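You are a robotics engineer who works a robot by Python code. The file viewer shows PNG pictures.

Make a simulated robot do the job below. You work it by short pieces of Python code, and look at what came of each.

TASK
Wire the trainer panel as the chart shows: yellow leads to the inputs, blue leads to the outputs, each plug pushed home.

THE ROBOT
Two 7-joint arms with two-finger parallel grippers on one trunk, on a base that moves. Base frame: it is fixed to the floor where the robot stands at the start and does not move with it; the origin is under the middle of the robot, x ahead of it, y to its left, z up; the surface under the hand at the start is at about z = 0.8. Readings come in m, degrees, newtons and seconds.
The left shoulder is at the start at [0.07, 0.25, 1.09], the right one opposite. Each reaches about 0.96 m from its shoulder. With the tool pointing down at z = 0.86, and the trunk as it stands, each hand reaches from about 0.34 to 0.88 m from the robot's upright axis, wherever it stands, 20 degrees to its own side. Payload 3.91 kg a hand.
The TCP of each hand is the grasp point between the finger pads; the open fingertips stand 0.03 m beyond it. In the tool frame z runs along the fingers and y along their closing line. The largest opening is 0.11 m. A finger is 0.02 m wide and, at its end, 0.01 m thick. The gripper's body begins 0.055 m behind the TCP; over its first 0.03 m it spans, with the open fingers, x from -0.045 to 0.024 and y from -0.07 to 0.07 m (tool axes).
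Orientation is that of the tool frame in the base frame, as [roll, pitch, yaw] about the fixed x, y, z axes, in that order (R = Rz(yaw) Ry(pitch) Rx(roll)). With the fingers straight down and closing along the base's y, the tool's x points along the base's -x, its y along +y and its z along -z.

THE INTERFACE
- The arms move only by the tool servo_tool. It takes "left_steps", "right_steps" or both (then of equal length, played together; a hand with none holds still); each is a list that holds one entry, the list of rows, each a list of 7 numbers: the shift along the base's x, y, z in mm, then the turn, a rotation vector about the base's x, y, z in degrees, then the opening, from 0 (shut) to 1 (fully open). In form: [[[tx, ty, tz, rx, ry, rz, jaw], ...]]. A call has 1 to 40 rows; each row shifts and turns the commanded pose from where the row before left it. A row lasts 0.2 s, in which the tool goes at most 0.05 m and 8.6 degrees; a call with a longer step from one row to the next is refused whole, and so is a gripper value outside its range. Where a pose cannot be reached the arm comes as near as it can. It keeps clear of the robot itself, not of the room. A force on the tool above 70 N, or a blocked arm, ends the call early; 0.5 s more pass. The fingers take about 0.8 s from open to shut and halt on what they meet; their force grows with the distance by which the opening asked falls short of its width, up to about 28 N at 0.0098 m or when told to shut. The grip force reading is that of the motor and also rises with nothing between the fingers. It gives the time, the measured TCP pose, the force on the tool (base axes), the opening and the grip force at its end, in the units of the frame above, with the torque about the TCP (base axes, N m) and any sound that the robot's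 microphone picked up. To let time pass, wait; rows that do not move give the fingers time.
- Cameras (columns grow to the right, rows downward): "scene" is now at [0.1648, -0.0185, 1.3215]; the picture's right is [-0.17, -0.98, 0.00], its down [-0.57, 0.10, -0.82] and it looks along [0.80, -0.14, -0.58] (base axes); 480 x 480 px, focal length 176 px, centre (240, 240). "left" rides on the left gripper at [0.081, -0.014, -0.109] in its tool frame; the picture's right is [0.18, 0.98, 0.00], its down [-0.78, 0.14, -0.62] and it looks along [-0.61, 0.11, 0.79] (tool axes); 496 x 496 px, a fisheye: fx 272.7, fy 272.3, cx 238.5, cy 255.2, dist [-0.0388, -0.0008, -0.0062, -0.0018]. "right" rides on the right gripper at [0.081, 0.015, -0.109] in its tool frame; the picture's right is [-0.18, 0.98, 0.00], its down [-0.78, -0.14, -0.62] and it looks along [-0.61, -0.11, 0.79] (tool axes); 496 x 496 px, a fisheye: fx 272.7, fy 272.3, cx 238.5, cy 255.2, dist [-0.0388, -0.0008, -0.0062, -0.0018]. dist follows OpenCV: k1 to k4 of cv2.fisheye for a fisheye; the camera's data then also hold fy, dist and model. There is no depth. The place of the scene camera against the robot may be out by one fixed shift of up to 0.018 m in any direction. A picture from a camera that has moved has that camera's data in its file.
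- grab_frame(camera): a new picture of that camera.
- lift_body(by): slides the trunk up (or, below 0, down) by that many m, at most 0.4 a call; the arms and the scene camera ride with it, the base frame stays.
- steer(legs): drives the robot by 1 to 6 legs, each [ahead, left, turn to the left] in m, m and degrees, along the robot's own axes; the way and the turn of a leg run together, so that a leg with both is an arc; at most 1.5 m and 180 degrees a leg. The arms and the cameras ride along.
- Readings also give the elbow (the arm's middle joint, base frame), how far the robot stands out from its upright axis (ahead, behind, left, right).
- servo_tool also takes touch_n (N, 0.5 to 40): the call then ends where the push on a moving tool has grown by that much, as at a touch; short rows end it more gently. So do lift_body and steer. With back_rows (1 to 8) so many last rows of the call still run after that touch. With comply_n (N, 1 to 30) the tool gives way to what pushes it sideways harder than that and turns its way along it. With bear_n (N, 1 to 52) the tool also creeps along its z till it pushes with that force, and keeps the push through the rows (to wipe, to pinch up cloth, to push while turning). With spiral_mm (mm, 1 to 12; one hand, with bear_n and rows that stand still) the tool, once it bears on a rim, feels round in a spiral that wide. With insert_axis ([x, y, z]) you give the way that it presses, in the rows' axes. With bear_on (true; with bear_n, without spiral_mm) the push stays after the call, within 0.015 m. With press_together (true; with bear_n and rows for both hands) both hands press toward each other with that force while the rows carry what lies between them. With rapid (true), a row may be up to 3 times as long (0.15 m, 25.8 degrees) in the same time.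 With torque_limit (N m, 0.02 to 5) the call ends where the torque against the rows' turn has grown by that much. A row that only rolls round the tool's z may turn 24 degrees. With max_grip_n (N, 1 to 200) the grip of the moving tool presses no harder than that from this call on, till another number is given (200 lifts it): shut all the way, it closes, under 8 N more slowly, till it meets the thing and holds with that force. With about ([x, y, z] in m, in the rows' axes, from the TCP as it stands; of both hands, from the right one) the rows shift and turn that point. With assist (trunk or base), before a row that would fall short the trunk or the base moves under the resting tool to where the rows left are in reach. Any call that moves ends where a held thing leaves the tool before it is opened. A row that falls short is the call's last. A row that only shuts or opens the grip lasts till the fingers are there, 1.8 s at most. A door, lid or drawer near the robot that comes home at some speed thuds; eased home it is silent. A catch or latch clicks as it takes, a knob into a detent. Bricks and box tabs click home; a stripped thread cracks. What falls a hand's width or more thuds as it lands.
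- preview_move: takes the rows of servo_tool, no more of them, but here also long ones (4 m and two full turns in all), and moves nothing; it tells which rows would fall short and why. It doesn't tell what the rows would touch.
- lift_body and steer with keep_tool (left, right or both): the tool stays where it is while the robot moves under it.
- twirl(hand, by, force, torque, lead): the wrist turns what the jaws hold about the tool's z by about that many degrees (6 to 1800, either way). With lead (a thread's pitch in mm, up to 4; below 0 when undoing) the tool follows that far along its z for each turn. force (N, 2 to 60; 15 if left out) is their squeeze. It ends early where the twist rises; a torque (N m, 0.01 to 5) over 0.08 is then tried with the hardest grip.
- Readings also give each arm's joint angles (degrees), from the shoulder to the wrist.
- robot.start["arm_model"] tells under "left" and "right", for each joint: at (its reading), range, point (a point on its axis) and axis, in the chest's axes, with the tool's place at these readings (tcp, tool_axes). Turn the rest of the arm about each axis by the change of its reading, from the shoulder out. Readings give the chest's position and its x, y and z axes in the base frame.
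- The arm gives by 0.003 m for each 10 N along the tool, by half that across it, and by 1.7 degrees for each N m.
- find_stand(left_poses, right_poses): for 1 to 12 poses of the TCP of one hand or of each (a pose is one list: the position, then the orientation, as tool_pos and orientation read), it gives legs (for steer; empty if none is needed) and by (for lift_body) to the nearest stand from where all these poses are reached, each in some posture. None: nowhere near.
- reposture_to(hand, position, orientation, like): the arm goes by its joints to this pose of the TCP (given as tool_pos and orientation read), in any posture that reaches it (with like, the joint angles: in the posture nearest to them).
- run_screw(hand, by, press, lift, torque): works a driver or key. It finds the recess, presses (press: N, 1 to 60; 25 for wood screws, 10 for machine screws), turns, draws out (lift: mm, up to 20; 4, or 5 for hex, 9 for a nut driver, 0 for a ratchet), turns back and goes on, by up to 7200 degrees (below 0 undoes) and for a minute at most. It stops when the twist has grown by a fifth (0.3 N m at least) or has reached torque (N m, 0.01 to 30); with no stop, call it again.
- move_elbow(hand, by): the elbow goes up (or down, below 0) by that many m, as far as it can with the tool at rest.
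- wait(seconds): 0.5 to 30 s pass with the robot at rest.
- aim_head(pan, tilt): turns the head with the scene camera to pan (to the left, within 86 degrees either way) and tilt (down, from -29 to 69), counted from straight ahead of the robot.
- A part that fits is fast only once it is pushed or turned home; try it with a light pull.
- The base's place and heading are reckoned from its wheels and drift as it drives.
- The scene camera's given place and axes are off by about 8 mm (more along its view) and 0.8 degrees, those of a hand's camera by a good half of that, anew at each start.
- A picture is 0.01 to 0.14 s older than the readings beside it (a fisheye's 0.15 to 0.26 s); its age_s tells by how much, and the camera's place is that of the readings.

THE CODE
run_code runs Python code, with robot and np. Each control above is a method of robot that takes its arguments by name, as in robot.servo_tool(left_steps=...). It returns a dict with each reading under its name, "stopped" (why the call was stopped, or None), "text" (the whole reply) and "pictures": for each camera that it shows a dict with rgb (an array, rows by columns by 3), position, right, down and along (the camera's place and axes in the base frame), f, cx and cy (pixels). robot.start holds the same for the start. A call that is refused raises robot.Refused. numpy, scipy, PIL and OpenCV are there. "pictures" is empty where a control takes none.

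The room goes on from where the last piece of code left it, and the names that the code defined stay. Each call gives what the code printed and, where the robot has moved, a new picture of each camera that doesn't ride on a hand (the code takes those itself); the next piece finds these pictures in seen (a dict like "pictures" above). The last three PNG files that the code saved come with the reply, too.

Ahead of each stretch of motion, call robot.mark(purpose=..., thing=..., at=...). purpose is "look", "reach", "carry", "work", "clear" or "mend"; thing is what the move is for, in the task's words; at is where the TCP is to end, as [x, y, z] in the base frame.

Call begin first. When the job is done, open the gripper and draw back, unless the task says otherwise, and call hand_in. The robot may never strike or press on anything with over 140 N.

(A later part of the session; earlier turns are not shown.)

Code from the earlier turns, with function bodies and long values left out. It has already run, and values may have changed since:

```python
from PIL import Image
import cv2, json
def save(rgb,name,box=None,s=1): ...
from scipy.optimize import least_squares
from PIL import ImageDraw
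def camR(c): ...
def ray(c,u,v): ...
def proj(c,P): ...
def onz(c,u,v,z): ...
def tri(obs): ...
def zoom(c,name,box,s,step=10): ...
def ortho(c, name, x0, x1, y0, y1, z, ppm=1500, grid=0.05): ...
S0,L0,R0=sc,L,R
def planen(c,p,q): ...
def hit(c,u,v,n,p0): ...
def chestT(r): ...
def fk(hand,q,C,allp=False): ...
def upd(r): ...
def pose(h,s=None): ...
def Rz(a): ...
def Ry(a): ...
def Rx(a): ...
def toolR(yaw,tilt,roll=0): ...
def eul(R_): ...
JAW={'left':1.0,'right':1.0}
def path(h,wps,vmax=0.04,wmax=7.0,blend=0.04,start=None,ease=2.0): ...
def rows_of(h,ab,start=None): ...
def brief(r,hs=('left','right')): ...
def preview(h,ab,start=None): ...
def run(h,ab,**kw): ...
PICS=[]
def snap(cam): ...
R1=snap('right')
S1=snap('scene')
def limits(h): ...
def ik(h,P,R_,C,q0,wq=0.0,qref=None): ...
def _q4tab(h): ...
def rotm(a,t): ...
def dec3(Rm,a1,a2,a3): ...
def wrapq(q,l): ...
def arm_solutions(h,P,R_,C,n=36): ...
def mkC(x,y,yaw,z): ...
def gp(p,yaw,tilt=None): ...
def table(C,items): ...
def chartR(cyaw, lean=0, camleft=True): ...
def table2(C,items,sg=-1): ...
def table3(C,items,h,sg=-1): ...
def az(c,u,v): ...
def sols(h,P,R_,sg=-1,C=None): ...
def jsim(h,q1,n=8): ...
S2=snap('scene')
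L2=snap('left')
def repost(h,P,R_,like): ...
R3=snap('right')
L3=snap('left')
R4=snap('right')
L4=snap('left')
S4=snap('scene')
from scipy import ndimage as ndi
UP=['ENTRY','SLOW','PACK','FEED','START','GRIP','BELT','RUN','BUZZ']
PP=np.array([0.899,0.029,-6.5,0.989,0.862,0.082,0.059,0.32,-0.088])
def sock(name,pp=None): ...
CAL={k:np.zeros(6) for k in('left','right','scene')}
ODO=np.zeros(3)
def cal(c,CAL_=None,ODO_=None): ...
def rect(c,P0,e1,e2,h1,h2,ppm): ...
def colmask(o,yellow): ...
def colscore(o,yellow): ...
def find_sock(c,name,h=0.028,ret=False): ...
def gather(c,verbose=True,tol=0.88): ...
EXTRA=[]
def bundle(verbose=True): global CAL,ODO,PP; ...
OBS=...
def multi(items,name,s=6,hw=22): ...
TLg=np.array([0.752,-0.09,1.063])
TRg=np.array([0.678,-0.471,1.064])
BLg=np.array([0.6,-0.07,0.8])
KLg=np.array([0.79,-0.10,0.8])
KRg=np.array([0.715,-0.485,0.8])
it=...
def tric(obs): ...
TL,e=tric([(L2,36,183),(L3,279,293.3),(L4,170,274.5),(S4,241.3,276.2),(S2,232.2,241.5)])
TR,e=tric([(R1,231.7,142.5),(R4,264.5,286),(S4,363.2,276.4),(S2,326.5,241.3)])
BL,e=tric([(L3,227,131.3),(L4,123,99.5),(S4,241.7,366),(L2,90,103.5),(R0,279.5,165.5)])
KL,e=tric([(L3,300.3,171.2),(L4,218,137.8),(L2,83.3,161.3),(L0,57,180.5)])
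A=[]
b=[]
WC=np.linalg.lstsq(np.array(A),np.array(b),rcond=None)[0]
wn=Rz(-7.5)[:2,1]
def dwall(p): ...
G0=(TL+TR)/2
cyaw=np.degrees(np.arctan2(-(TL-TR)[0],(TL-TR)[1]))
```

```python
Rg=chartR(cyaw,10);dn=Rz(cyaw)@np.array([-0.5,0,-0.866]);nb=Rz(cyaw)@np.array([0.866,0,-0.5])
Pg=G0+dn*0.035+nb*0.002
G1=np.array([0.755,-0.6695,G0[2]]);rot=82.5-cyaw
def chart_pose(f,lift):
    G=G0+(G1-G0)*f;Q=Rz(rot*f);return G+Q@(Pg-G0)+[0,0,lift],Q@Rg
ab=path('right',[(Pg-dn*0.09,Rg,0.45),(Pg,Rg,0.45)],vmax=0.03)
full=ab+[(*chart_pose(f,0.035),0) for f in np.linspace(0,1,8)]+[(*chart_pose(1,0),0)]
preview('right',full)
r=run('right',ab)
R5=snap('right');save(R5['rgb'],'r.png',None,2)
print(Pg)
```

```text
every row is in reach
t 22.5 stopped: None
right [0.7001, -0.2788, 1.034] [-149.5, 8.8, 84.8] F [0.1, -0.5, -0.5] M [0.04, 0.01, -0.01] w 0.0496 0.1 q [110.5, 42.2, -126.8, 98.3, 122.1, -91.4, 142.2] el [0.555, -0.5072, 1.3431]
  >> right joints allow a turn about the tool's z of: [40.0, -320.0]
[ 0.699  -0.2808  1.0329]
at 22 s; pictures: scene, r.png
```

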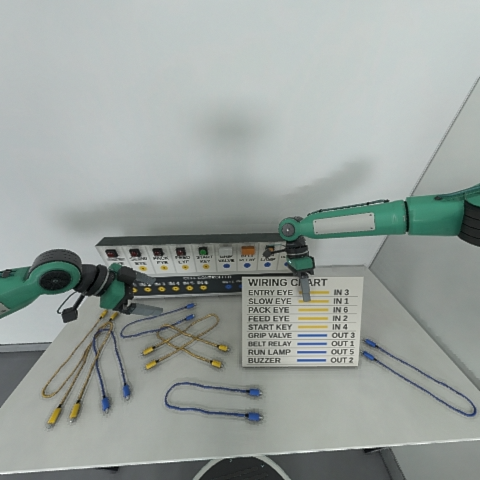

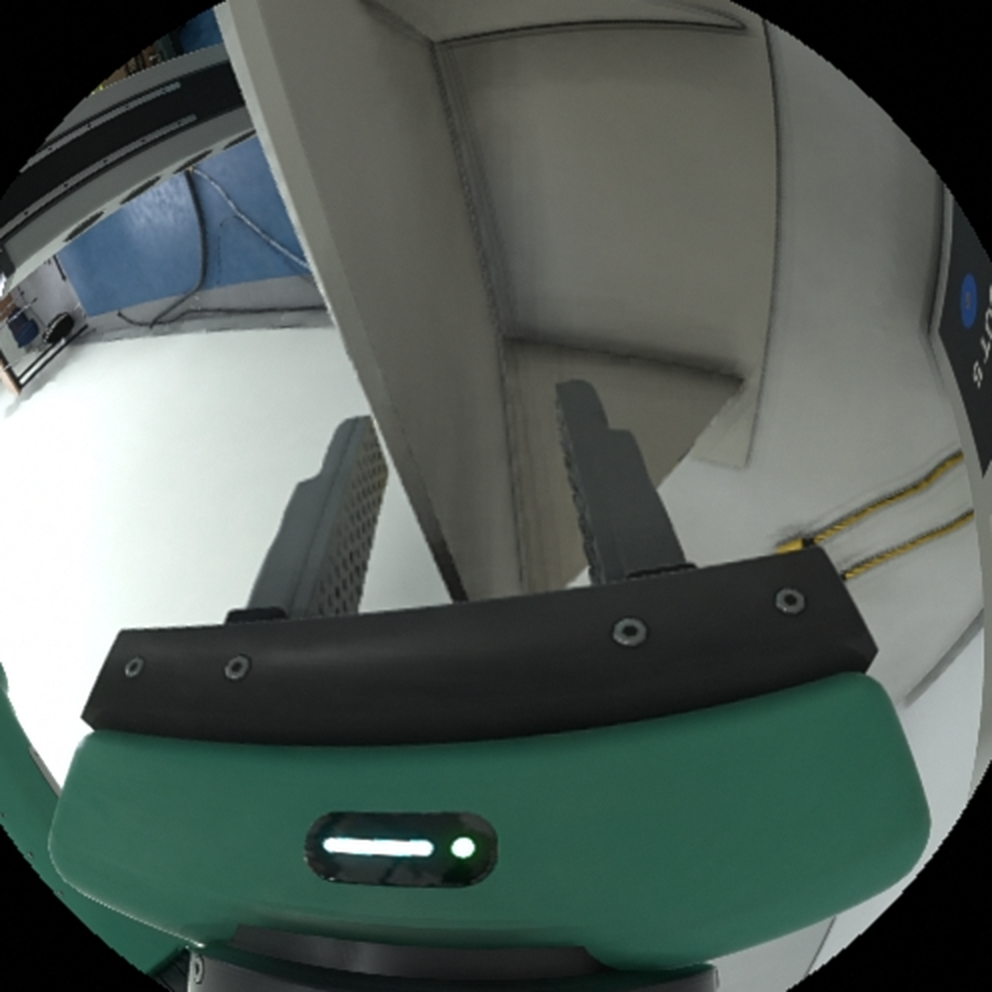

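```python
def grip(h,j,n=1,**kw):
    r=upd(robot.servo_tool(**{h+'_steps':[[[0,0,0,0,0,0,float(j)]]*n]},**kw));JAW[h]=j;brief(r,(h,));return r
r=grip('right',0.0)
Pg,Rg=pose('right')
robot.mark(purpose='carry',thing='chart, aside for the time being',at=[float(x) for x in chart_pose(1,0)[0]])
r=upd(robot.servo_tool(right_steps=[[[0,0,4,0,0,0,0]]*5],touch_n=20));brief(r,('right',))
R6=snap('right');save(R6['rgb'],'r.png',None,2)
```

```text
t 23.3 stopped: None
right [0.6989, -0.2811, 1.0333] [-149.6, 8.6, 84.9] F [1.1, -0.6, 0.5] M [0.03, -0.02, 0.0] w 0.0026 28.3 q [110.5, 42.5, -126.7, 98.6, 121.9, -91.2, 142.2] el [0.5527, -0.5055, 1.343]
  >> right joints allow a turn about the tool's z of: [40.0, -320.0]
t 24.7 stopped: None
right [0.6992, -0.2793, 1.0528] [-149.5, 8.7, 84.8] F [-0.1, 0.0, -2.9] M [0.01, -0.09, 0.02] w 0.0026 28.3 q [112.1, 42.9, -125.9, 98.8, 122.9, -93.2, 142.6] el [0.5487, -0.511, 1.353]
  >> right joints allow a turn about the tool's z of: [40.0, -320.0]
at 25 s; pictures: scene, r.png
```

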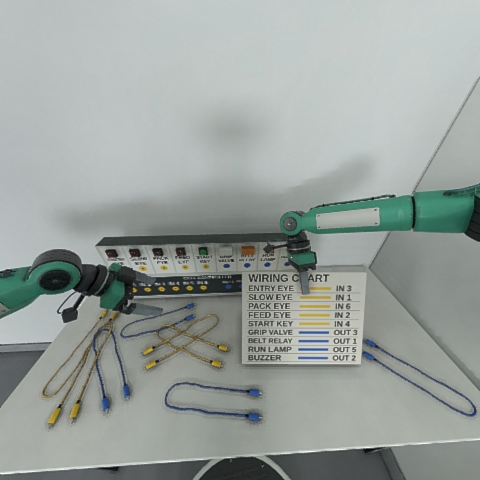

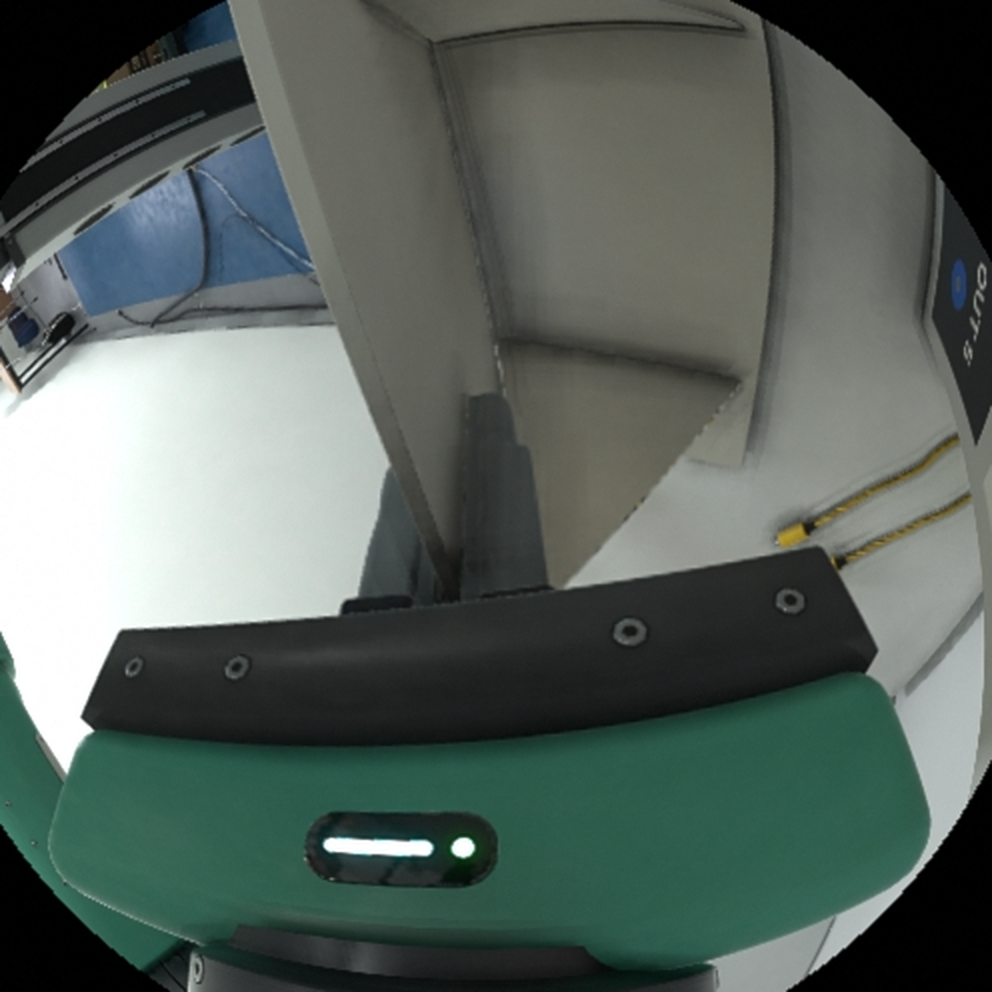

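```python
wps=[(*chart_pose(0.02,0.045),0)]+[(*chart_pose(f,0.045),0) for f in np.linspace(0.15,1,7)]
ab=path('right',wps,vmax=0.025,wmax=5,ease=3)
print(len(ab));r=run('right',ab)
R7=snap('right');save(R7['rgb'],'r.png',None,2);print(chart_pose(1,0.045)[0],eul(chart_pose(1,0)[1]))
```

```text
23
t 30.4 stopped: None
right [0.7549, -0.6857, 1.078] [-149.7, 8.6, 177.8] F [-0.1, -0.2, -2.4] M [0.12, -0.03, 0.02] w 0.0026 27.8 q [116.3, 76.9, -122.4, 89.2, 64.2, -83.4, 18.8] el [0.3633, -0.6353, 1.2826]
  >> right joints allow a turn about the tool's z of: [150.0, -190.0]
[ 0.7532 -0.6852  1.0783] [-149.6       8.6     177.4412]
at 30 s; pictures: scene, r.png
```

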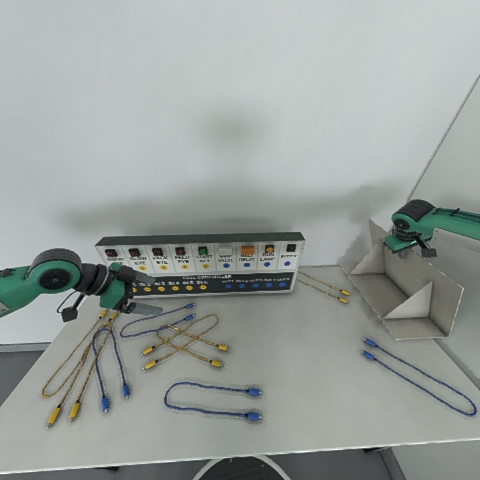

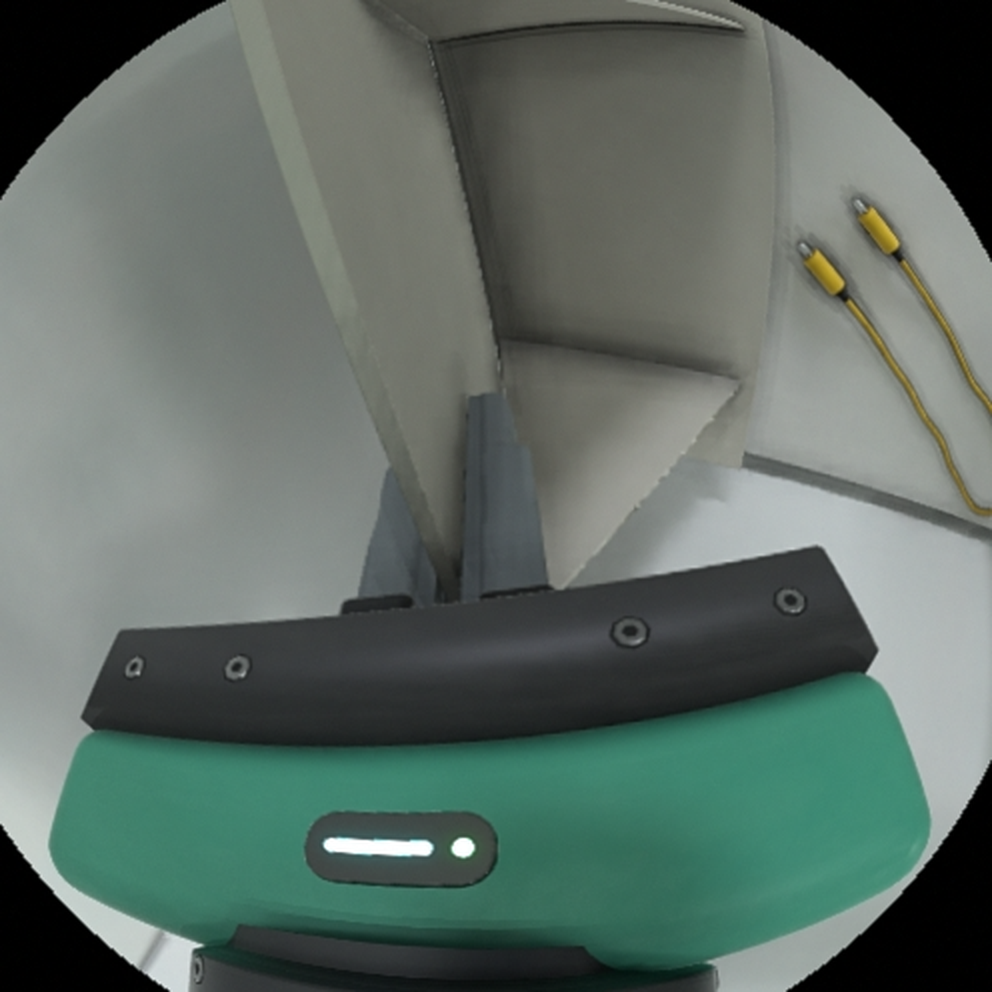

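```python
r=upd(robot.servo_tool(right_steps=[[[0,0,-12,0,0,0,0]]*3+[[0,0,-3,0,0,0,0]]*4],touch_n=4));brief(r,('right',))
CH_AWAY=pose('right')
def toolpt(c,p):
    P,R_=c['tool'];return P+R_@np.array(p)
it=[]
for c in (R3,R1,L0,L3):
    for sy in(-1,1):
        it.append((c,*proj(cal(c),toolpt(c,[0.0,sy*0.055,0.03]))))
multi(it[:4],'a.png',7,26);multi(it[4:],'l.png',7,26)
for c in (R3,L0):
    print([proj(cal(c),toolpt(c,[sx*0.01,sy*0.055,0.03])).round(1) for sy in(-1,1) for sx in(1,-1)])
```

```text
t 33.5 stopped: stopped in row 7 (right hand): the force on the tool changed by as much as was asked; the commanded pose now lies on the row's line, as far along as the tool got
right [0.7553, -0.6855, 1.0325] [-149.6, 8.6, 177.7] F [0.9, -1.0, -1.6] M [0.03, 0.05, -0.09] w 0.0026 28.0 q [109.9, 76.5, -121.8, 88.7, 62.7, -78.7, 22.0] el [0.3686, -0.6334, 1.2741]
  >> right joints allow a turn about the tool's z of: [150.0, -190.0] | stopped in row 7 (right hand): the force on the tool changed by as much as was asked; the commanded pose now lies on the row's line, as far along as the tool got
[array([145.4, 215.4]), array([156.4, 241.8]), array([330.8, 184. ]), array([331.4, 214.2])]
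[array([146.1, 201. ]), array([146.4, 229.1]), array([325.2, 227.4]), array([315.1, 252.5])]
at 33 s; pictures: scene, a.png, l.png
```

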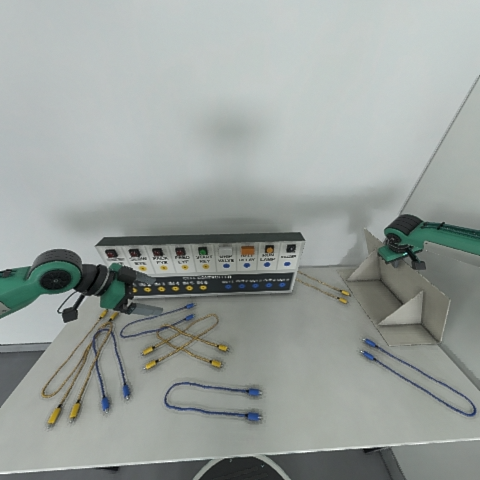

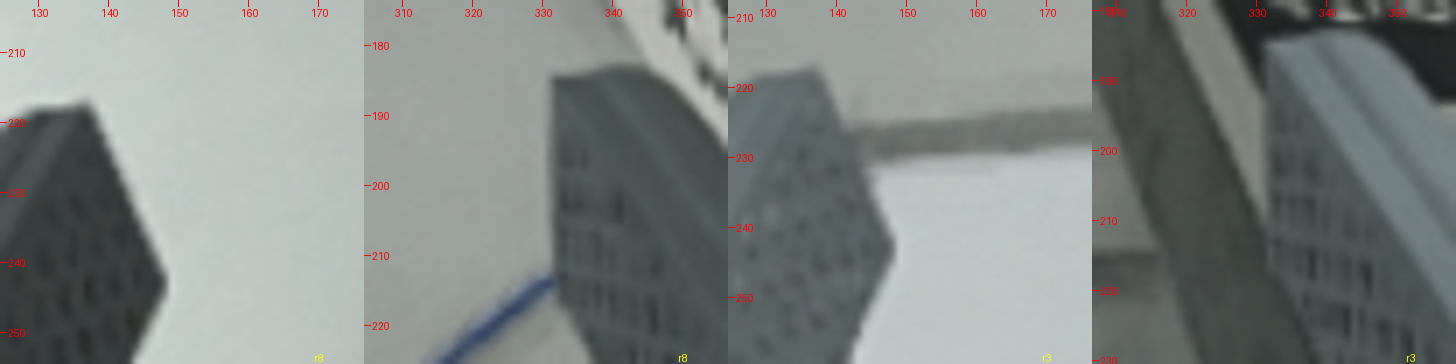

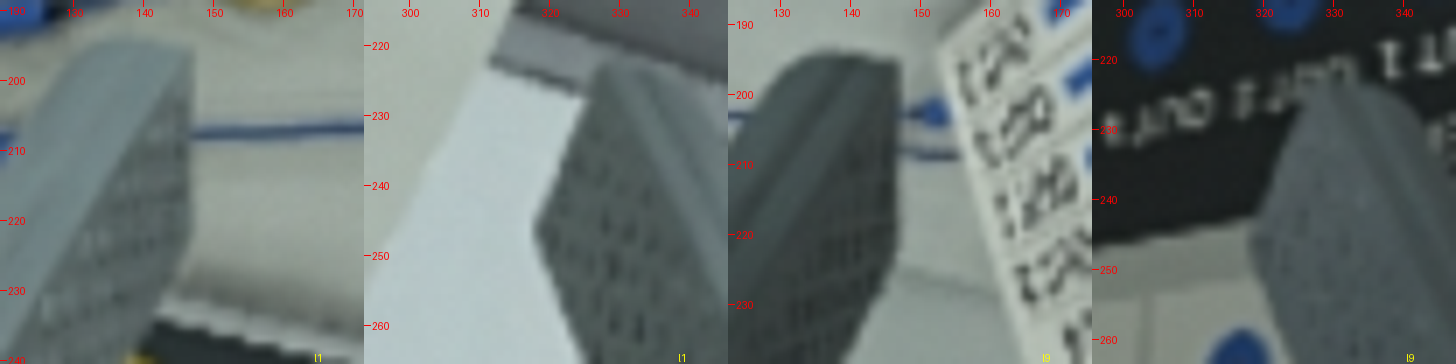

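```python
FC={'right':(R3,[(137.2,217.0),(148.3,243.0),(331.2,184.3),(331.4,215.0)]),'left':(L0,[(147.0,195.3),(146.8,222.5),(327.0,222.3),(317.7,246.5)])}
# camera pose in the tool frame, averaged over pictures (removes reading noise)
def cam_in_tool(h):
    ps=[];Rs=[]
    for c in PICS:
        if c['cam']==h:
            P,R_=c['tool'];ps.append(R_.T@(c['position']-P));Rs.append(R_.T@camR(c).T)
    print(h,np.mean(ps,0),np.std(ps,0))
    u,_,vt=np.linalg.svd(np.mean(Rs,0));Rm=u@vt
    d={k:PICS[1][k] for k in('f','fy','cx','cy','dist','model')};d['position']=np.mean(ps,0);d['right'],d['down'],d['along']=Rm.T;d['cam']=h;return d
CT={h:cam_in_tool(h) for h in('left','right')}
FW=[0.0097,0.03]
def fingres(pp,C_,o):
    out=[]
    for h in FC:
        cc=cal(CT[h],C_,o);P=np.array([[sx*FW[0],sy*0.055,FW[1]] for sy in(-1,1) for sx in(1,-1)])
        out+=list(((proj(cc,P)-np.array(FC[h][1]))/0.6).ravel())
    return out
EXTRA[:]=[fingres]
S5=snap('scene');R8=snap('right')
for c in PICS[14:]: OBS+=gather(c)
bundle();print(np.array(fingres(PP,CAL,ODO)).round(1)*0.6)
```

```text
left [ 0.0804 -0.0148 -0.1091] [0.0011 0.0005 0.0002]
right [ 0.0804  0.015  -0.1084] [0.001  0.0011 0.0009]
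14 right [('OUT5', 26)]
15 right []
16 right []
17 scene [('SLOW', 27), ('PACK', 26), ('FEED', 25), ('START', 25), ('GRIP', 25), ('BELT', 26), ('RUN', 26), ('BUZZ', 25), ('IN4', 28), ('IN6', 29), ('OUT1', 29)]
18 right []
PP [ 0.9     0.0203 -7.483   0.9864  0.8617  0.0817  0.0598  0.3241 -0.0845] 
 sd [0.0005 0.0008 0.1213 0.0007 0.0009 0.0002 0.0002 0.0007 0.0006]
ODO [0.0003 0.0002 0.0006]
left [ 1.1  0.  -2.4] [ 0.32 -0.03  0.48] sd [0.5 0.3 0.7]
right [ 2.3  1.3 11.4] [-0.21 -0.07  0.33] sd [0.5 0.5 0.5]
scene [ 5.  -6.6 17.6] [-0.05  0.12  0.11] sd [2.8 2.9 1.8]
   0 scene 12 mean [-0.11 -0.02] sd [0.04 0.06]
   1 left 10 mean [-0.98  0.29] sd [0.14 0.1 ]
   2 right 1 mean [-0.4   0.02] sd [0. 0.]
   3 right 5 mean [0.35 0.34] sd [0.18 0.07]
   4 scene 13 mean [-0.11 -0.01] sd [0.05 0.05]
   5 scene 10 mean [0.03 0.12] sd [0.03 0.03]
   6 left 10 mean [ 0.39 -0.26] sd [0.19 0.08]
   7 right 2 mean [-0.55 -1.44] sd [0.04 0.03]
   9 left 14 mean [0.04 0.32] sd [0.05 0.08]
   10 scene 13 mean [0.02 0.09] sd [0.04 0.04]
   12 left 14 mean [ 0.04 -0.21] sd [0.2  0.06]
   13 scene 8 mean [ 0.05 -0.04] sd [0.07 0.1 ]
   14 right 1 mean [-0.52  0.28] sd [0. 0.]
   17 scene 11 mean [ 0.05 -0.04] sd [0.07 0.08]
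[-0.06 -0.    0.3   0.54 -0.18 -0.3   0.06 -0.36  0.42  0.06  0.6   0.54 -0.66 -0.18 -1.14  0.3 ]
at 33 s; pictures: none, as the robot has not moved
```

```python
ZT=0.800
def boxpts(lo,hi,n=(3,5,3)):
    return np.array([[x,y,z] for x in np.linspace(lo[0],hi[0],n[0]) for y in np.linspace(lo[1],hi[1],n[1]) for z in np.linspace(lo[2],hi[2],n[2])])
def handpts(h,w):
    d={}
    d['finger']=np.vstack([boxpts((-.01,s*w/2,0.005),(.01,s*(w/2+.01),.03),(2,2,3)) for s in(1,-1)]+[boxpts((-.011,s*w/2,-.055),(.011,s*(w/2+.018),.005),(2,2,4)) for s in(1,-1)])
    d['body']=np.vstack([boxpts((-.045,-.07,-.085),(.024,.07,-.055),(4,9,2)),boxpts((-.047,-.075,-.13),(.028,.075,-.085),(4,9,3))])
    ph=np.linspace(0,2*np.pi,12,endpoint=False)
    d['wrist']=np.array([[r_*np.cos(a),r_*np.sin(a),z] for r_,z in((.04,-.14),(.045,-.16),(.06,-.19),(.045,-.23),(0.01,-.25)) for a in ph])
    c=CT[h];d['cam']=c['position']+boxpts((-.018,-.018,-.05),(.018,.018,.008),(2,2,3))@camR(c)
    return d
def sdbox(P,c,Rm,hs):
    q=np.abs((P-c)@Rm)-hs;return np.linalg.norm(np.maximum(q,0),axis=-1)+np.minimum(q.max(-1),0)
PLUGGED=[];CHART=[G1.copy(),82.5]
def obstacles(P):
    Q=Rz(PP[2]);c0=sock('START');o={}
    o['table']=P[:,2]-ZT
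    o['panel']=sdbox(P,np.array([c0[0],c0[1],0.948])+Q[:,0]*0.031,Q,np.array([0.03,0.385,0.148]))
    o['lamps']=np.min([sdbox(P,sock(n)+[0,0,0.074]-Q[:,0]*0.014,Q,np.array([0.014,0.022,0.018])) for n in UP],0)
    o['wall']=np.minimum(dwall(P)-0.02,-(P[:,:2]-WC)@Q[:2,0]-0.0)
    G,cy=CHART;Qc=Rz(cy)
    o['chart']=np.min([sdbox(P,G+Qc@np.array([-0.075,0,-0.131]),Qc@Ry(30),np.array([0.003,0.19,0.152]))]+[np.maximum(sdbox(P,G+Qc@np.array([-0.03,s*0.115,-0.17]),Qc,np.array([0.065,0.003,0.095])),((P-G)@Qc-np.array([0.035,0,-0.262]))@np.array([0.93,0,0.37])) for s in(1,-1)],0)
    if PLUGGED: o['plugs']=np.min([sdbox(P,sock(n)-Q[:,0]*0.025,Q,np.array([0.025,0.009,0.009])) for n in PLUGGED],0)
    return o
def clear(h,ab,thr=0.02,skip=()):
    worst={}
    for i,(p,R_,j) in enumerate(ab):
        for part,pts in handpts(h,max(j*0.11,0.017)).items():
            for k,v in obstacles(p+pts@R_.T).items():
                m=v.min()
                if m<thr and (part,k) not in skip and m<worst.get((part,k),(9,))[0]: worst[(part,k)]=(round(float(m),4),i)
    print('clearance(<%g):'%thr,worst,'rows',len(ab));return worst
ANG=np.linspace(0,2*np.pi,32,endpoint=False);DIRS=np.stack([np.cos(ANG),np.sin(ANG)],1)
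def blob(c,uv,yellow,hw=45,k=4,th=None):
    u0,v0=int(round(uv[0])),int(round(uv[1]));x0,y0=max(u0-hw,0),max(v0-hw,0)
    im=np.asarray(c['rgb'])[y0:v0+hw,x0:u0+hw].astype(np.float32)
    im=cv2.resize(im,None,fx=k,fy=k,interpolation=cv2.INTER_CUBIC)
    s=colscore(im,yellow);s=ndi.gaussian_filter(s,1.5)
    yy,xx=np.mgrid[:s.shape[0],:s.shape[1]];U=(xx+.5)/k-.5+x0;V=(yy+.5)/k-.5+y0
    bg=np.percentile(s,30);pk=np.percentile(s[np.hypot(U-uv[0],V-uv[1])<hw*0.5],98)
    m=s>bg+(pk-bg)*(th or 0.42)
    return m,U,V
def cylpts(P,a,Lb,r_):
    a=a/np.linalg.norm(a);e1=np.cross(a,[0.01,0.02,1.]);e1/=np.linalg.norm(e1);e2=np.cross(a,e1);ph=np.linspace(0,2*np.pi,40,endpoint=False)
    ring=r_*(np.cos(ph)[:,None]*e1+np.sin(ph)[:,None]*e2);return np.vstack([P+a*Lb/2+ring,P-a*Lb/2+ring])
def plug_support(c,P,yellow,th=None):
    cc=cal(c);uv=proj(cc,P);pxm=cc['f']/np.linalg.norm(P-cc['position'])
    m,U,V=blob(c,uv,yellow,hw=int(max(14,0.04*pxm)),th=th)
    m=ndi.binary_fill_holes(m);rad=max(2,int(0.0042*pxm*4))
    mo=cv2.morphologyEx(m.astype(np.uint8),cv2.MORPH_OPEN,cv2.getStructuringElement(cv2.MORPH_ELLIPSE,(2*rad+1,2*rad+1)))>0
    lab,n=ndi.label(mo)
    if n==0: return None
    i=min(range(1,n+1),key=lambda i:np.hypot(U[lab==i].mean()-uv[0],V[lab==i].mean()-uv[1]))
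    mm=ndi.binary_dilation(lab==i,iterations=max(1,int(rad*0.45)))&m
    pts=np.stack([U[mm],V[mm]],1);return (pts@DIRS.T).max(0)+0.125,pts.mean(0)
LB,RB=0.032,0.009
def avec(yaw,pitch=0): return Rz(yaw)@Ry(-pitch)@np.array([1.,0,0])
def fit_plug(cs,P,yaw,yellow,free=(),draw=None,th=None):
    P=np.array(P,float);sup=[(cal(c),plug_support(c,P,yellow,th)) for c in cs]
    P=onz(sup[0][0],*sup[0][1][1],P[2])
    sup=[(cal(c),plug_support(c,P,yellow,th)) for c in cs]
    names=['x','y','yaw']+list(free);v0=dict(x=P[0],y=P[1],z=P[2],yaw=yaw,L=LB,r=RB,pitch=0.)
    sc_=dict(x=1e-3,y=1e-3,z=1e-3,yaw=1,L=1e-3,r=1e-3,pitch=1)
    def model(x):
        v=dict(v0);v.update(zip(names,x));return v,cylpts(np.array([v['x'],v['y'],v['z']]),avec(v['yaw'],v['pitch']),v['L'],v['r'])
    def f(x):
        v,pts=model(x);return np.concatenate([(proj(cc,pts)@DIRS.T).max(0)-s[0] for cc,s in sup])
    s=least_squares(f,[v0[n] for n in names],x_scale=[sc_[n] for n in names],loss='soft_l1',f_scale=0.4)
    v,pts=model(s.x);v['rms']=np.sqrt(np.mean(s.fun**2))
    if draw: overlay([(c,pts) for c in cs],draw)
    return np.array([v['x'],v['y'],v['z']]),v
def overlay(items,name,size=520):
    ims=[]
    for c,pts in items:
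        uv=proj(cal(c),pts);m=uv.mean(0);hw=int(max(16,np.ptp(uv,axis=0).max()*1.3));x0,y0=int(m[0])-hw,int(m[1])-hw;s=size/(2*hw)
        im=Image.fromarray(np.asarray(c['rgb']).astype(np.uint8)).crop((x0,y0,x0+2*hw,y0+2*hw)).resize((size,size),Image.BICUBIC);d=ImageDraw.Draw(im)
        for u,v in uv: x,y=(u+.5-x0)*s,(v+.5-y0)*s;d.ellipse([x-1,y-1,x+1,y+1],fill=(255,0,0))
        ims.append(im)
    W=Image.new('RGB',(size*len(ims),size))
    for i,im in enumerate(ims): W.paste(im,(i*size,0))
    W.save(name)
print(fit_plug([R7,R8,R1],(0.797,-0.595,0.809),-142,True,('z','L','r'),'a.png'))
print(fit_plug([L3,L4,L0],(0.66,-0.015,0.809),-118,True,('z','L','r'),'l.png'))
print(fit_plug([L3,L0,L2],(0.655,0.225,0.809),110,True,('z','L','r')))
print(fit_plug([R1,R0,R4],(0.588,-0.541,0.809),42,False,('z','L','r'),'r.png'))
```

```text
(array([ 0.8092, -0.5935,  0.8004]), {'x': np.float64(0.8092286949273183), 'y': np.float64(-0.5934705753521099), 'z': np.float64(0.8004034185008343), 'yaw': np.float64(-137.66720850432895), 'L': np.float64(0.02666760022543782), 'r': np.float64(0.006392330575295312), 'pitch': 0.0, 'rms': np.float64(0.2627314563385155)})
(array([ 0.6664, -0.0143,  0.8108]), {'x': np.float64(0.6664102621562592), 'y': np.float64(-0.014332843861031163), 'z': np.float64(0.8108080788630333), 'yaw': np.float64(-116.52157104398421), 'L': np.float64(0.023494279467740502), 'r': np.float64(0.006148657527374809), 'pitch': 0.0, 'rms': np.float64(0.5783130274601763)})
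(array([0.6596, 0.2205, 0.8067]), {'x': np.float64(0.6595592110067982), 'y': np.float64(0.2204560122965638), 'z': np.float64(0.8066595201498822), 'yaw': np.float64(109.8974432323558), 'L': np.float64(0.026167542390767747), 'r': np.float64(-0.006383581180351213), 'pitch': 0.0, 'rms': np.float64(0.5267078870200754)})
(array([ 0.5936, -0.5375,  0.8082]), {'x': np.float64(0.5936373808047162), 'y': np.float64(-0.5375174855078984), 'z': np.float64(0.8081638406935477), 'yaw': np.float64(41.03800226606447), 'L': np.float64(0.026755567796542007), 'r': np.float64(0.006011169252644259), 'pitch': 0.0, 'rms': np.float64(0.6565994250929194)})
at 33 s; pictures: a.png, l.png, r.png
```

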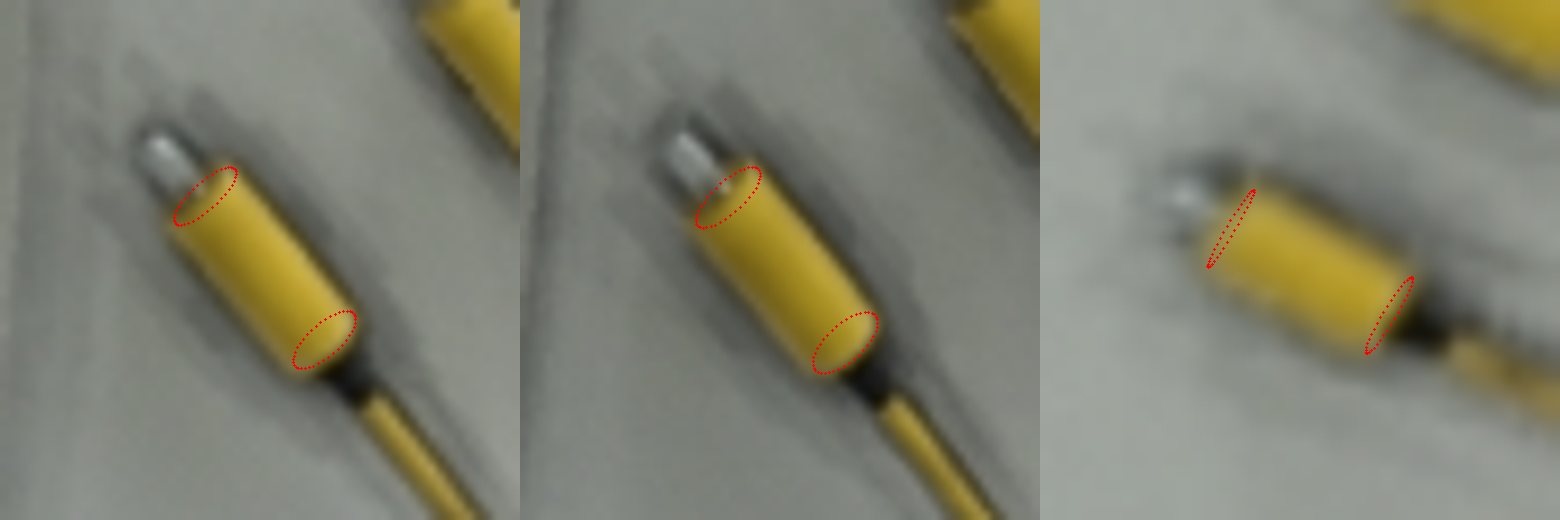

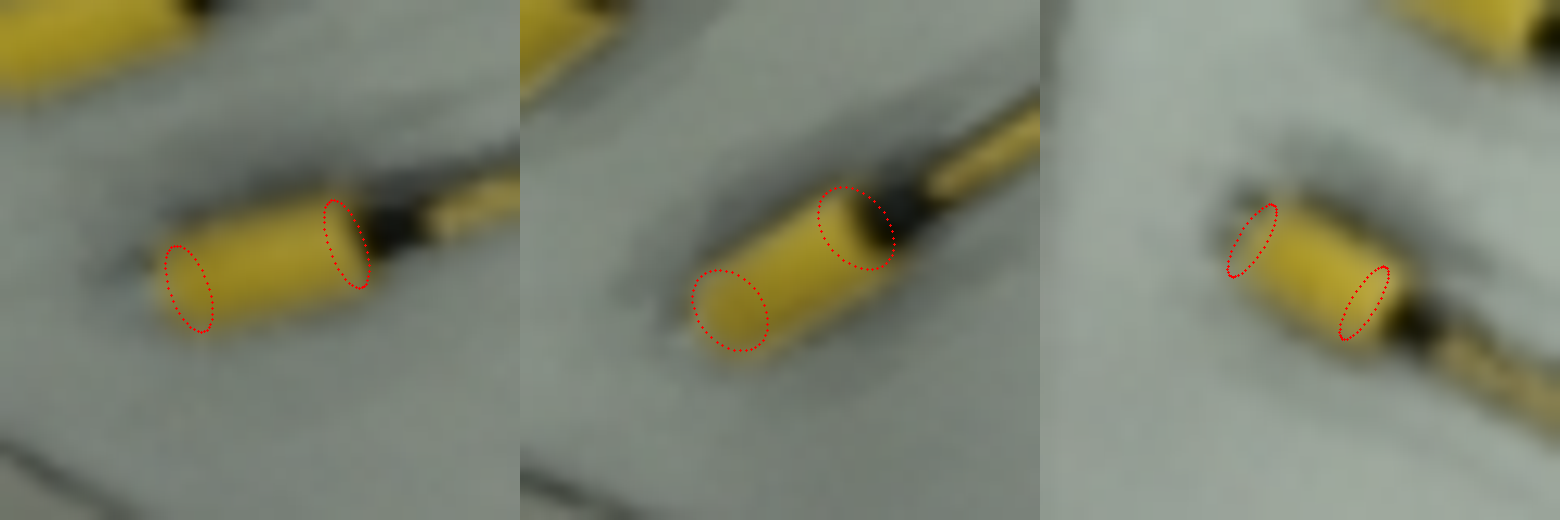

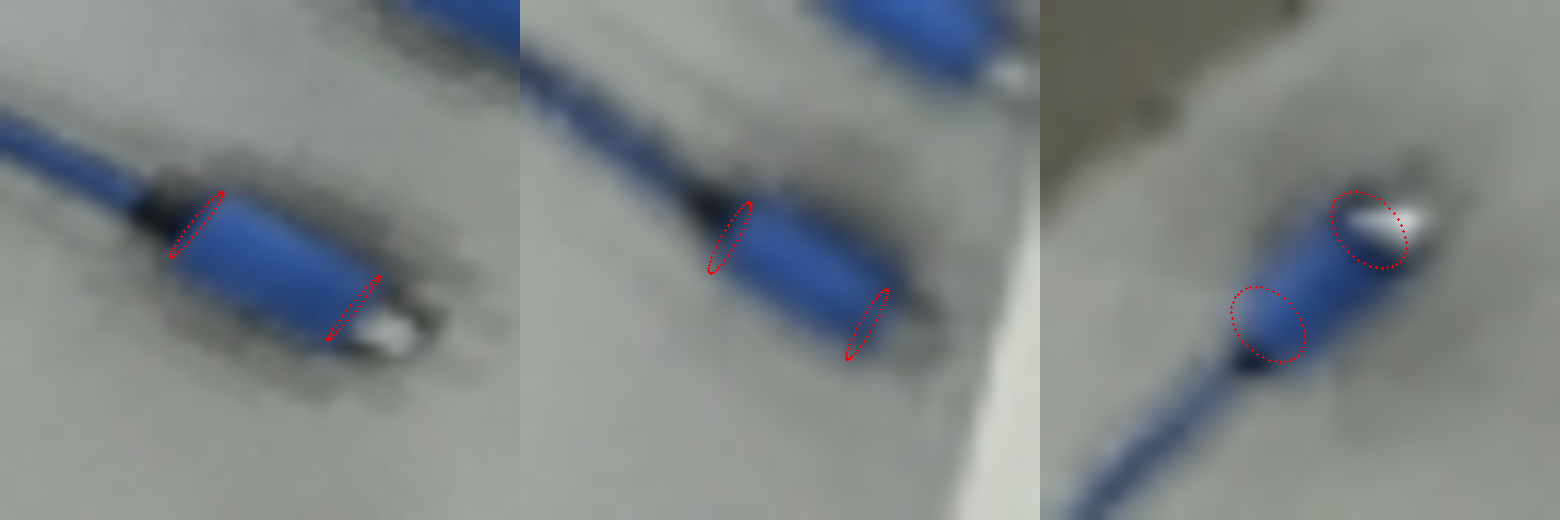

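```python
LB,RB=0.028,0.0068
ZP=0.8075
def grasp_pose(Pc,yaw,tilt=40,roll=0,back=0.005,h=0.0065):
    R_=toolR(yaw,tilt,roll);t=np.radians(tilt);a=np.array([-np.cos(t),0,np.sin(t)]);up=np.array([-np.sin(t),0,-np.cos(t)])
    pt=np.array([FW[0],0,FW[1]])+back*a+h*up
    return np.array(Pc)-R_@pt,R_
Pb,v=fit_plug([R1,R0,S5],(0.557,-0.5,ZP),42,False);print(Pb,v)
Pgr,Rgr=grasp_pose(Pb,v['yaw'])
p,R_=pose('right');upd_=Rz(82.5)@np.array([0.5,0,0.866])
robot.mark(purpose='clear',thing='chart',at=[float(x) for x in p+upd_*0.09])
JAW['right']=0.35
wps=[(p+upd_*0.09,R_,0.35),((0.66,-0.54,1.10),toolR(20,15),0.35),(Pgr+[0,0.01,0.16],toolR(38,36),0.35),(Pgr+[0,0,0.05],Rgr,0.35)]
ab=path('right',wps)
clear('right',ab[3:],0.04);preview('right',ab)
for x in sols('right',Pgr+[0,0,0.05],Rgr)[:4]: print(round(x[0]),x[1].round(0),x[2].round(2))
```

```text
[ 0.5585 -0.4994  0.8075] {'x': np.float64(0.5585028303166021), 'y': np.float64(-0.499364990286073), 'z': np.float64(0.8075), 'yaw': np.float64(41.30346863584395), 'L': 0.028, 'r': 0.0068, 'pitch': 0.0, 'rms': np.float64(0.72828730965285)}
clearance(<0.04): {('finger', 'chart'): (0.0231, 0), ('body', 'chart'): (0.0337, 9)} rows 15
every row is in reach
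29 [  70.  105. -113.  115.  128.  -21.  -72.] [ 0.18 -0.64  1.27]
17 [  94.  110. -130.  115.  113.  -29.  -62.] [ 0.14 -0.63  1.23]
11 [ 38. 104. -88. 115. 153. -16. -94.] [ 0.22 -0.65  1.31]
9 [ 109.  115. -138.  115.  104.  -37.  -57.] [ 0.12 -0.62  1.18]
at 33 s; pictures: scene
```

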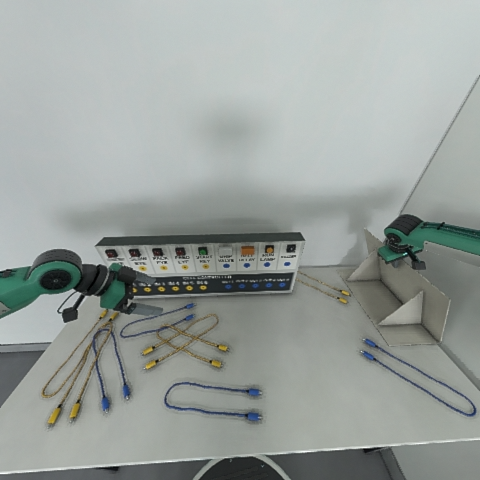

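```python
r=grip('right',0.35)
robot.mark(purpose='reach',thing='blue lead, first plug (for OUT 5)',at=[float(x) for x in Pgr])
ab=path('right',wps)
r=run('right',ab)
c=snap('right');save(c['rgb'],'r.png',None,2)
print(fit_plug([c],Pb,41,False,('L','r'),'a.png'))
```

```text
t 34.1 stopped: None
right [0.7549, -0.6857, 1.0327] [-149.7, 8.5, 177.7] F [0.9, -0.3, -0.5] M [0.02, -0.01, 0.02] w 0.0388 0.0 q [109.9, 76.5, -121.7, 88.7, 62.8, -78.7, 21.9] el [0.3686, -0.6334, 1.2741]
  >> right joints allow a turn about the tool's z of: [150.0, -190.0]
t 38.7 stopped: None
right [0.5443, -0.5103, 0.8807] [179.9, 39.8, -138.9] F [0.3, -0.5, -0.6] M [-0.01, 0.01, 0.02] w 0.0388 0.1 q [122.5, 123.8, -142.1, 115.1, 95.7, -48.3, -54.1] el [0.0918, -0.5908, 1.1192]
  >> right joints allow a turn about the tool's z of: [230.0, -110.0]
(array([ 0.5609, -0.5   ,  0.8075]), {'x': np.float64(0.5609413726568963), 'y': np.float64(-0.5000493122971271), 'z': np.float64(0.8075), 'yaw': np.float64(42.31786274768432), 'L': np.float64(0.017419679452981354), 'r': np.float64(0.00682423377412936), 'pitch': 0.0, 'rms': np.float64(0.6120049225377086)})
at 39 s; pictures: scene, r.png, a.png
```

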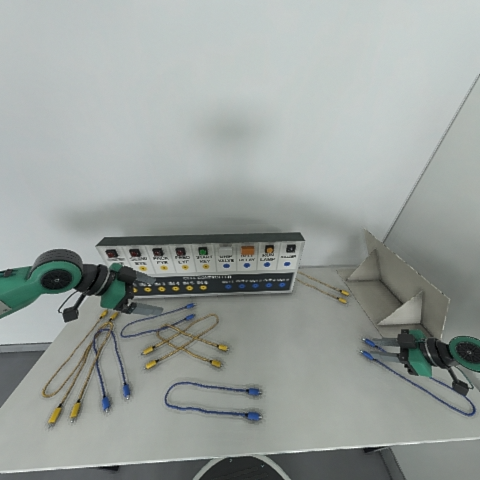

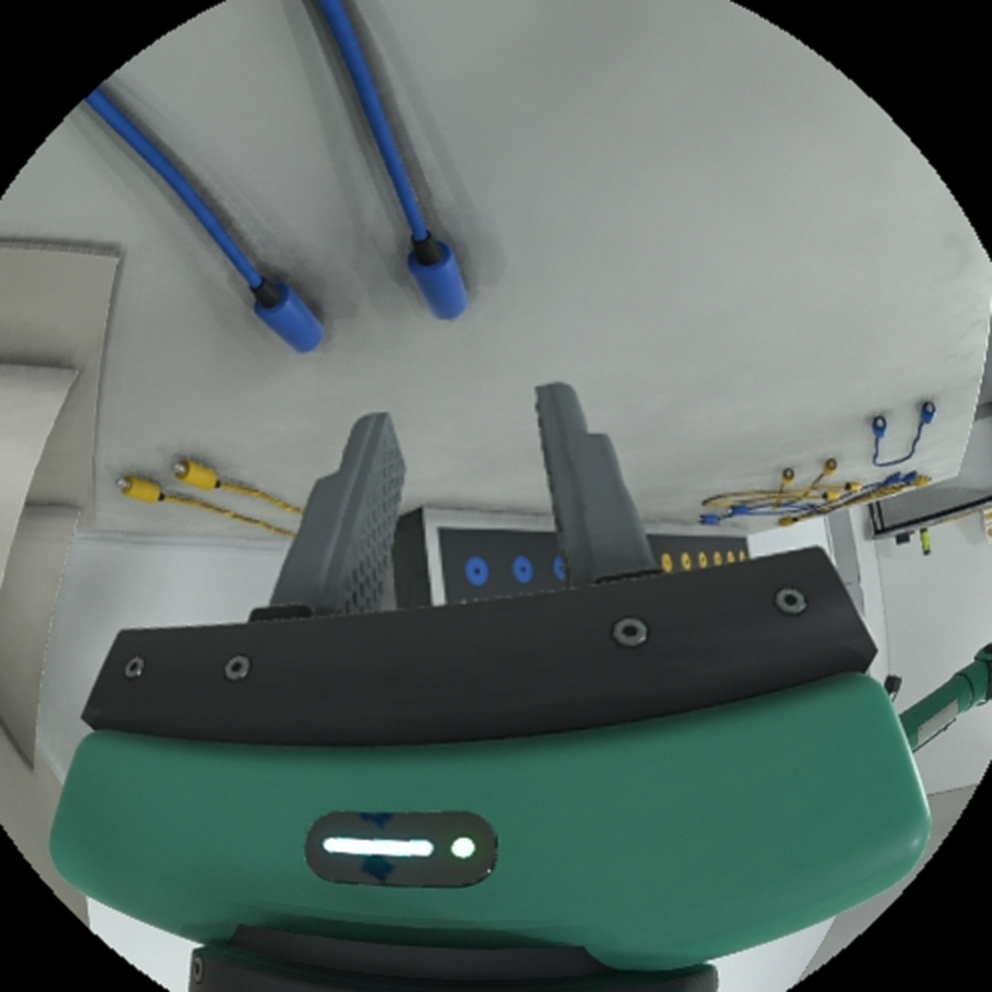

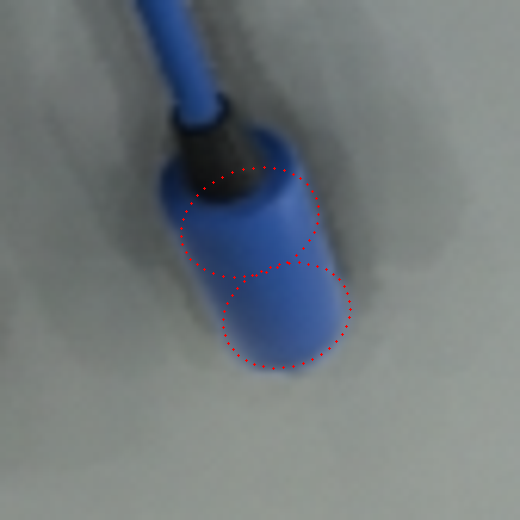

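```python
def plug_support(c,P,yellow,th=None):
    cc=cal(c);uv=proj(cc,P);pxm=cc['f']/np.linalg.norm(P-cc['position'])
    m,U,V=blob(c,uv,yellow,hw=int(max(14,0.04*pxm)),th=th or 0.36)
    m=ndi.binary_fill_holes(m);rad=max(2,int(0.0038*pxm*4))
    mo=cv2.morphologyEx(m.astype(np.uint8),cv2.MORPH_OPEN,cv2.getStructuringElement(cv2.MORPH_ELLIPSE,(2*rad+1,2*rad+1)))>0
    lab,n=ndi.label(mo)
    if n==0: return None
    i=min(range(1,n+1),key=lambda i:np.hypot(U[lab==i].mean()-uv[0],V[lab==i].mean()-uv[1]))
    mm=ndi.binary_dilation(lab==i,iterations=max(1,int(rad*(2.6 if pxm>1100 else 0.7))),mask=m)
    pts=np.stack([U[mm],V[mm]],1);return (pts@DIRS.T).max(0)+0.125,pts.mean(0)
cB4=c
print(fit_plug([c],Pb,41,False,('L','r'),'a.png'))
print(fit_plug([c],(0.594,-0.538,ZP),41,False,('L','r'),'l.png'))
print(fit_plug([c,R1,R0],Pb,41,False,('L','r','z')))
OBS+=gather(c)
```

```text
(array([ 0.5589, -0.5021,  0.8075]), {'x': np.float64(0.5588593715467617), 'y': np.float64(-0.5021178657944299), 'z': np.float64(0.8075), 'yaw': np.float64(42.69333876916024), 'L': np.float64(0.02415896715583163), 'r': np.float64(0.0068232136816854345), 'pitch': 0.0, 'rms': np.float64(0.4819542010178704)})
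(array([ 0.5928, -0.5398,  0.8075]), {'x': np.float64(0.5927548515973049), 'y': np.float64(-0.5397642390858097), 'z': np.float64(0.8075), 'yaw': np.float64(42.93424540421221), 'L': np.float64(0.024610668970511125), 'r': np.float64(0.006724142258018642), 'pitch': 0.0, 'rms': np.float64(0.42992577279120553)})
(array([ 0.5609, -0.5004,  0.8055]), {'x': np.float64(0.5608708527553201), 'y': np.float64(-0.5004012859420207), 'z': np.float64(0.8054859422226037), 'yaw': np.float64(42.44383344180495), 'L': np.float64(0.026438154222510134), 'r': np.float64(0.0065464265967067285), 'pitch': 0.0, 'rms': np.float64(0.7308573085322304)})
19 right [('OUT4', 27), ('OUT5', 27)]
at 39 s; pictures: a.png, l.png
```

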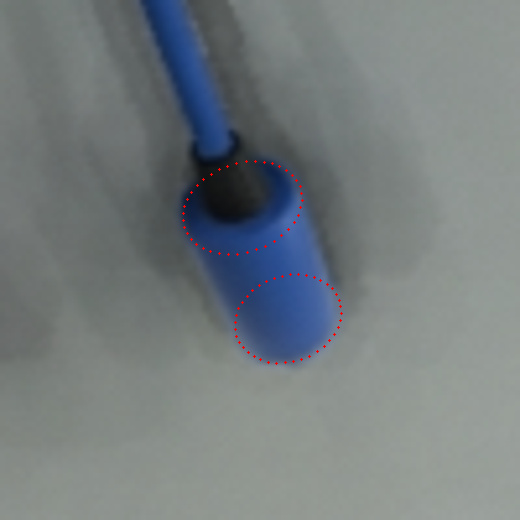

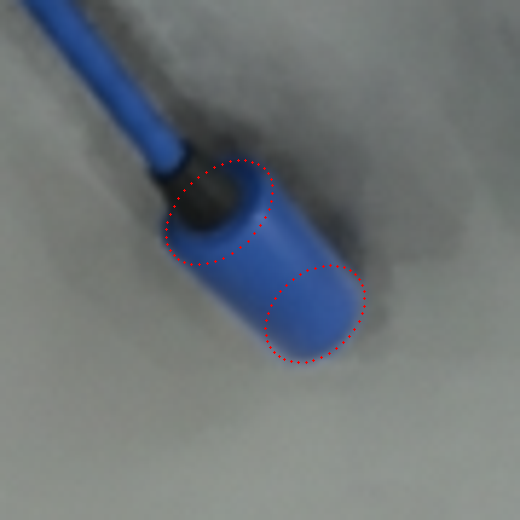

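```python
LB,RB=0.026,0.0068
Pgr,Rgr=grasp_pose((0.5600,-0.5010,0.807),42.6,h=0.006)
ab=path('right',[(Pgr+[0,0,0.008],Rgr,0.3)],vmax=0.02,ease=1)
rows=rows_of('right',ab)+[[0,0,-1.5,0,0,0,0.3]]*10
r=upd(robot.servo_tool(right_steps=[rows],touch_n=3));JAW['right']=0.3;brief(r,('right',))
c=snap('right');save(c['rgb'],'r.png',None,2)
p,R_=pose('right');print('corner',p+R_@np.array([FW[0],0,FW[1]]),Pgr)
def tool_from_cam(c):
    h=c['cam'];Rt=camR(c).T@camR(CT[h]);u,_,vt=np.linalg.svd(Rt);Rt=u@vt;return c['position']-Rt@CT[h]['position'],Rt
print(tool_from_cam(c)[0],eul(tool_from_cam(c)[1]))
print(fit_plug([c,cB4],Pb,42,False,('L','r','z'),'a.png'))
```

```text
t 42.4 stopped: stopped in row 11 (right hand): the force on the tool changed by as much as was asked; the commanded pose now lies on the row's line, as far along as the tool got
right [0.5497, -0.5124, 0.8311] [-180.0, 40.3, -137.4] F [-0.2, -0.6, 1.6] M [-0.05, 0.0, 0.0] w 0.0335 0.1 q [106.7, 107.0, -147.3, 108.8, 118.7, -25.9, -71.7] el [0.1659, -0.6355, 1.2029]
  >> right joints allow a turn about the tool's z of: [280.0, -100.0] | stopped in row 11 (right hand): the force on the tool changed by as much as was asked; the commanded pose now lies on the row's line, as far along as the tool got
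corner [ 0.5585 -0.5043  0.8019] [ 0.5476 -0.5124  0.8302]
[ 0.5489 -0.5129  0.8298] [-179.9769   40.2772 -137.3829]
(array([ 0.5585, -0.5016,  0.8075]), {'x': np.float64(0.558549677100677), 'y': np.float64(-0.5015961419966251), 'z': np.float64(0.8075493820468463), 'yaw': np.float64(41.67938379499582), 'L': np.float64(0.024199098294455764), 'r': np.float64(0.006694955177707638), 'pitch': 0.0, 'rms': np.float64(0.8651518754529404)})
at 42 s; pictures: scene, r.png, a.png
```

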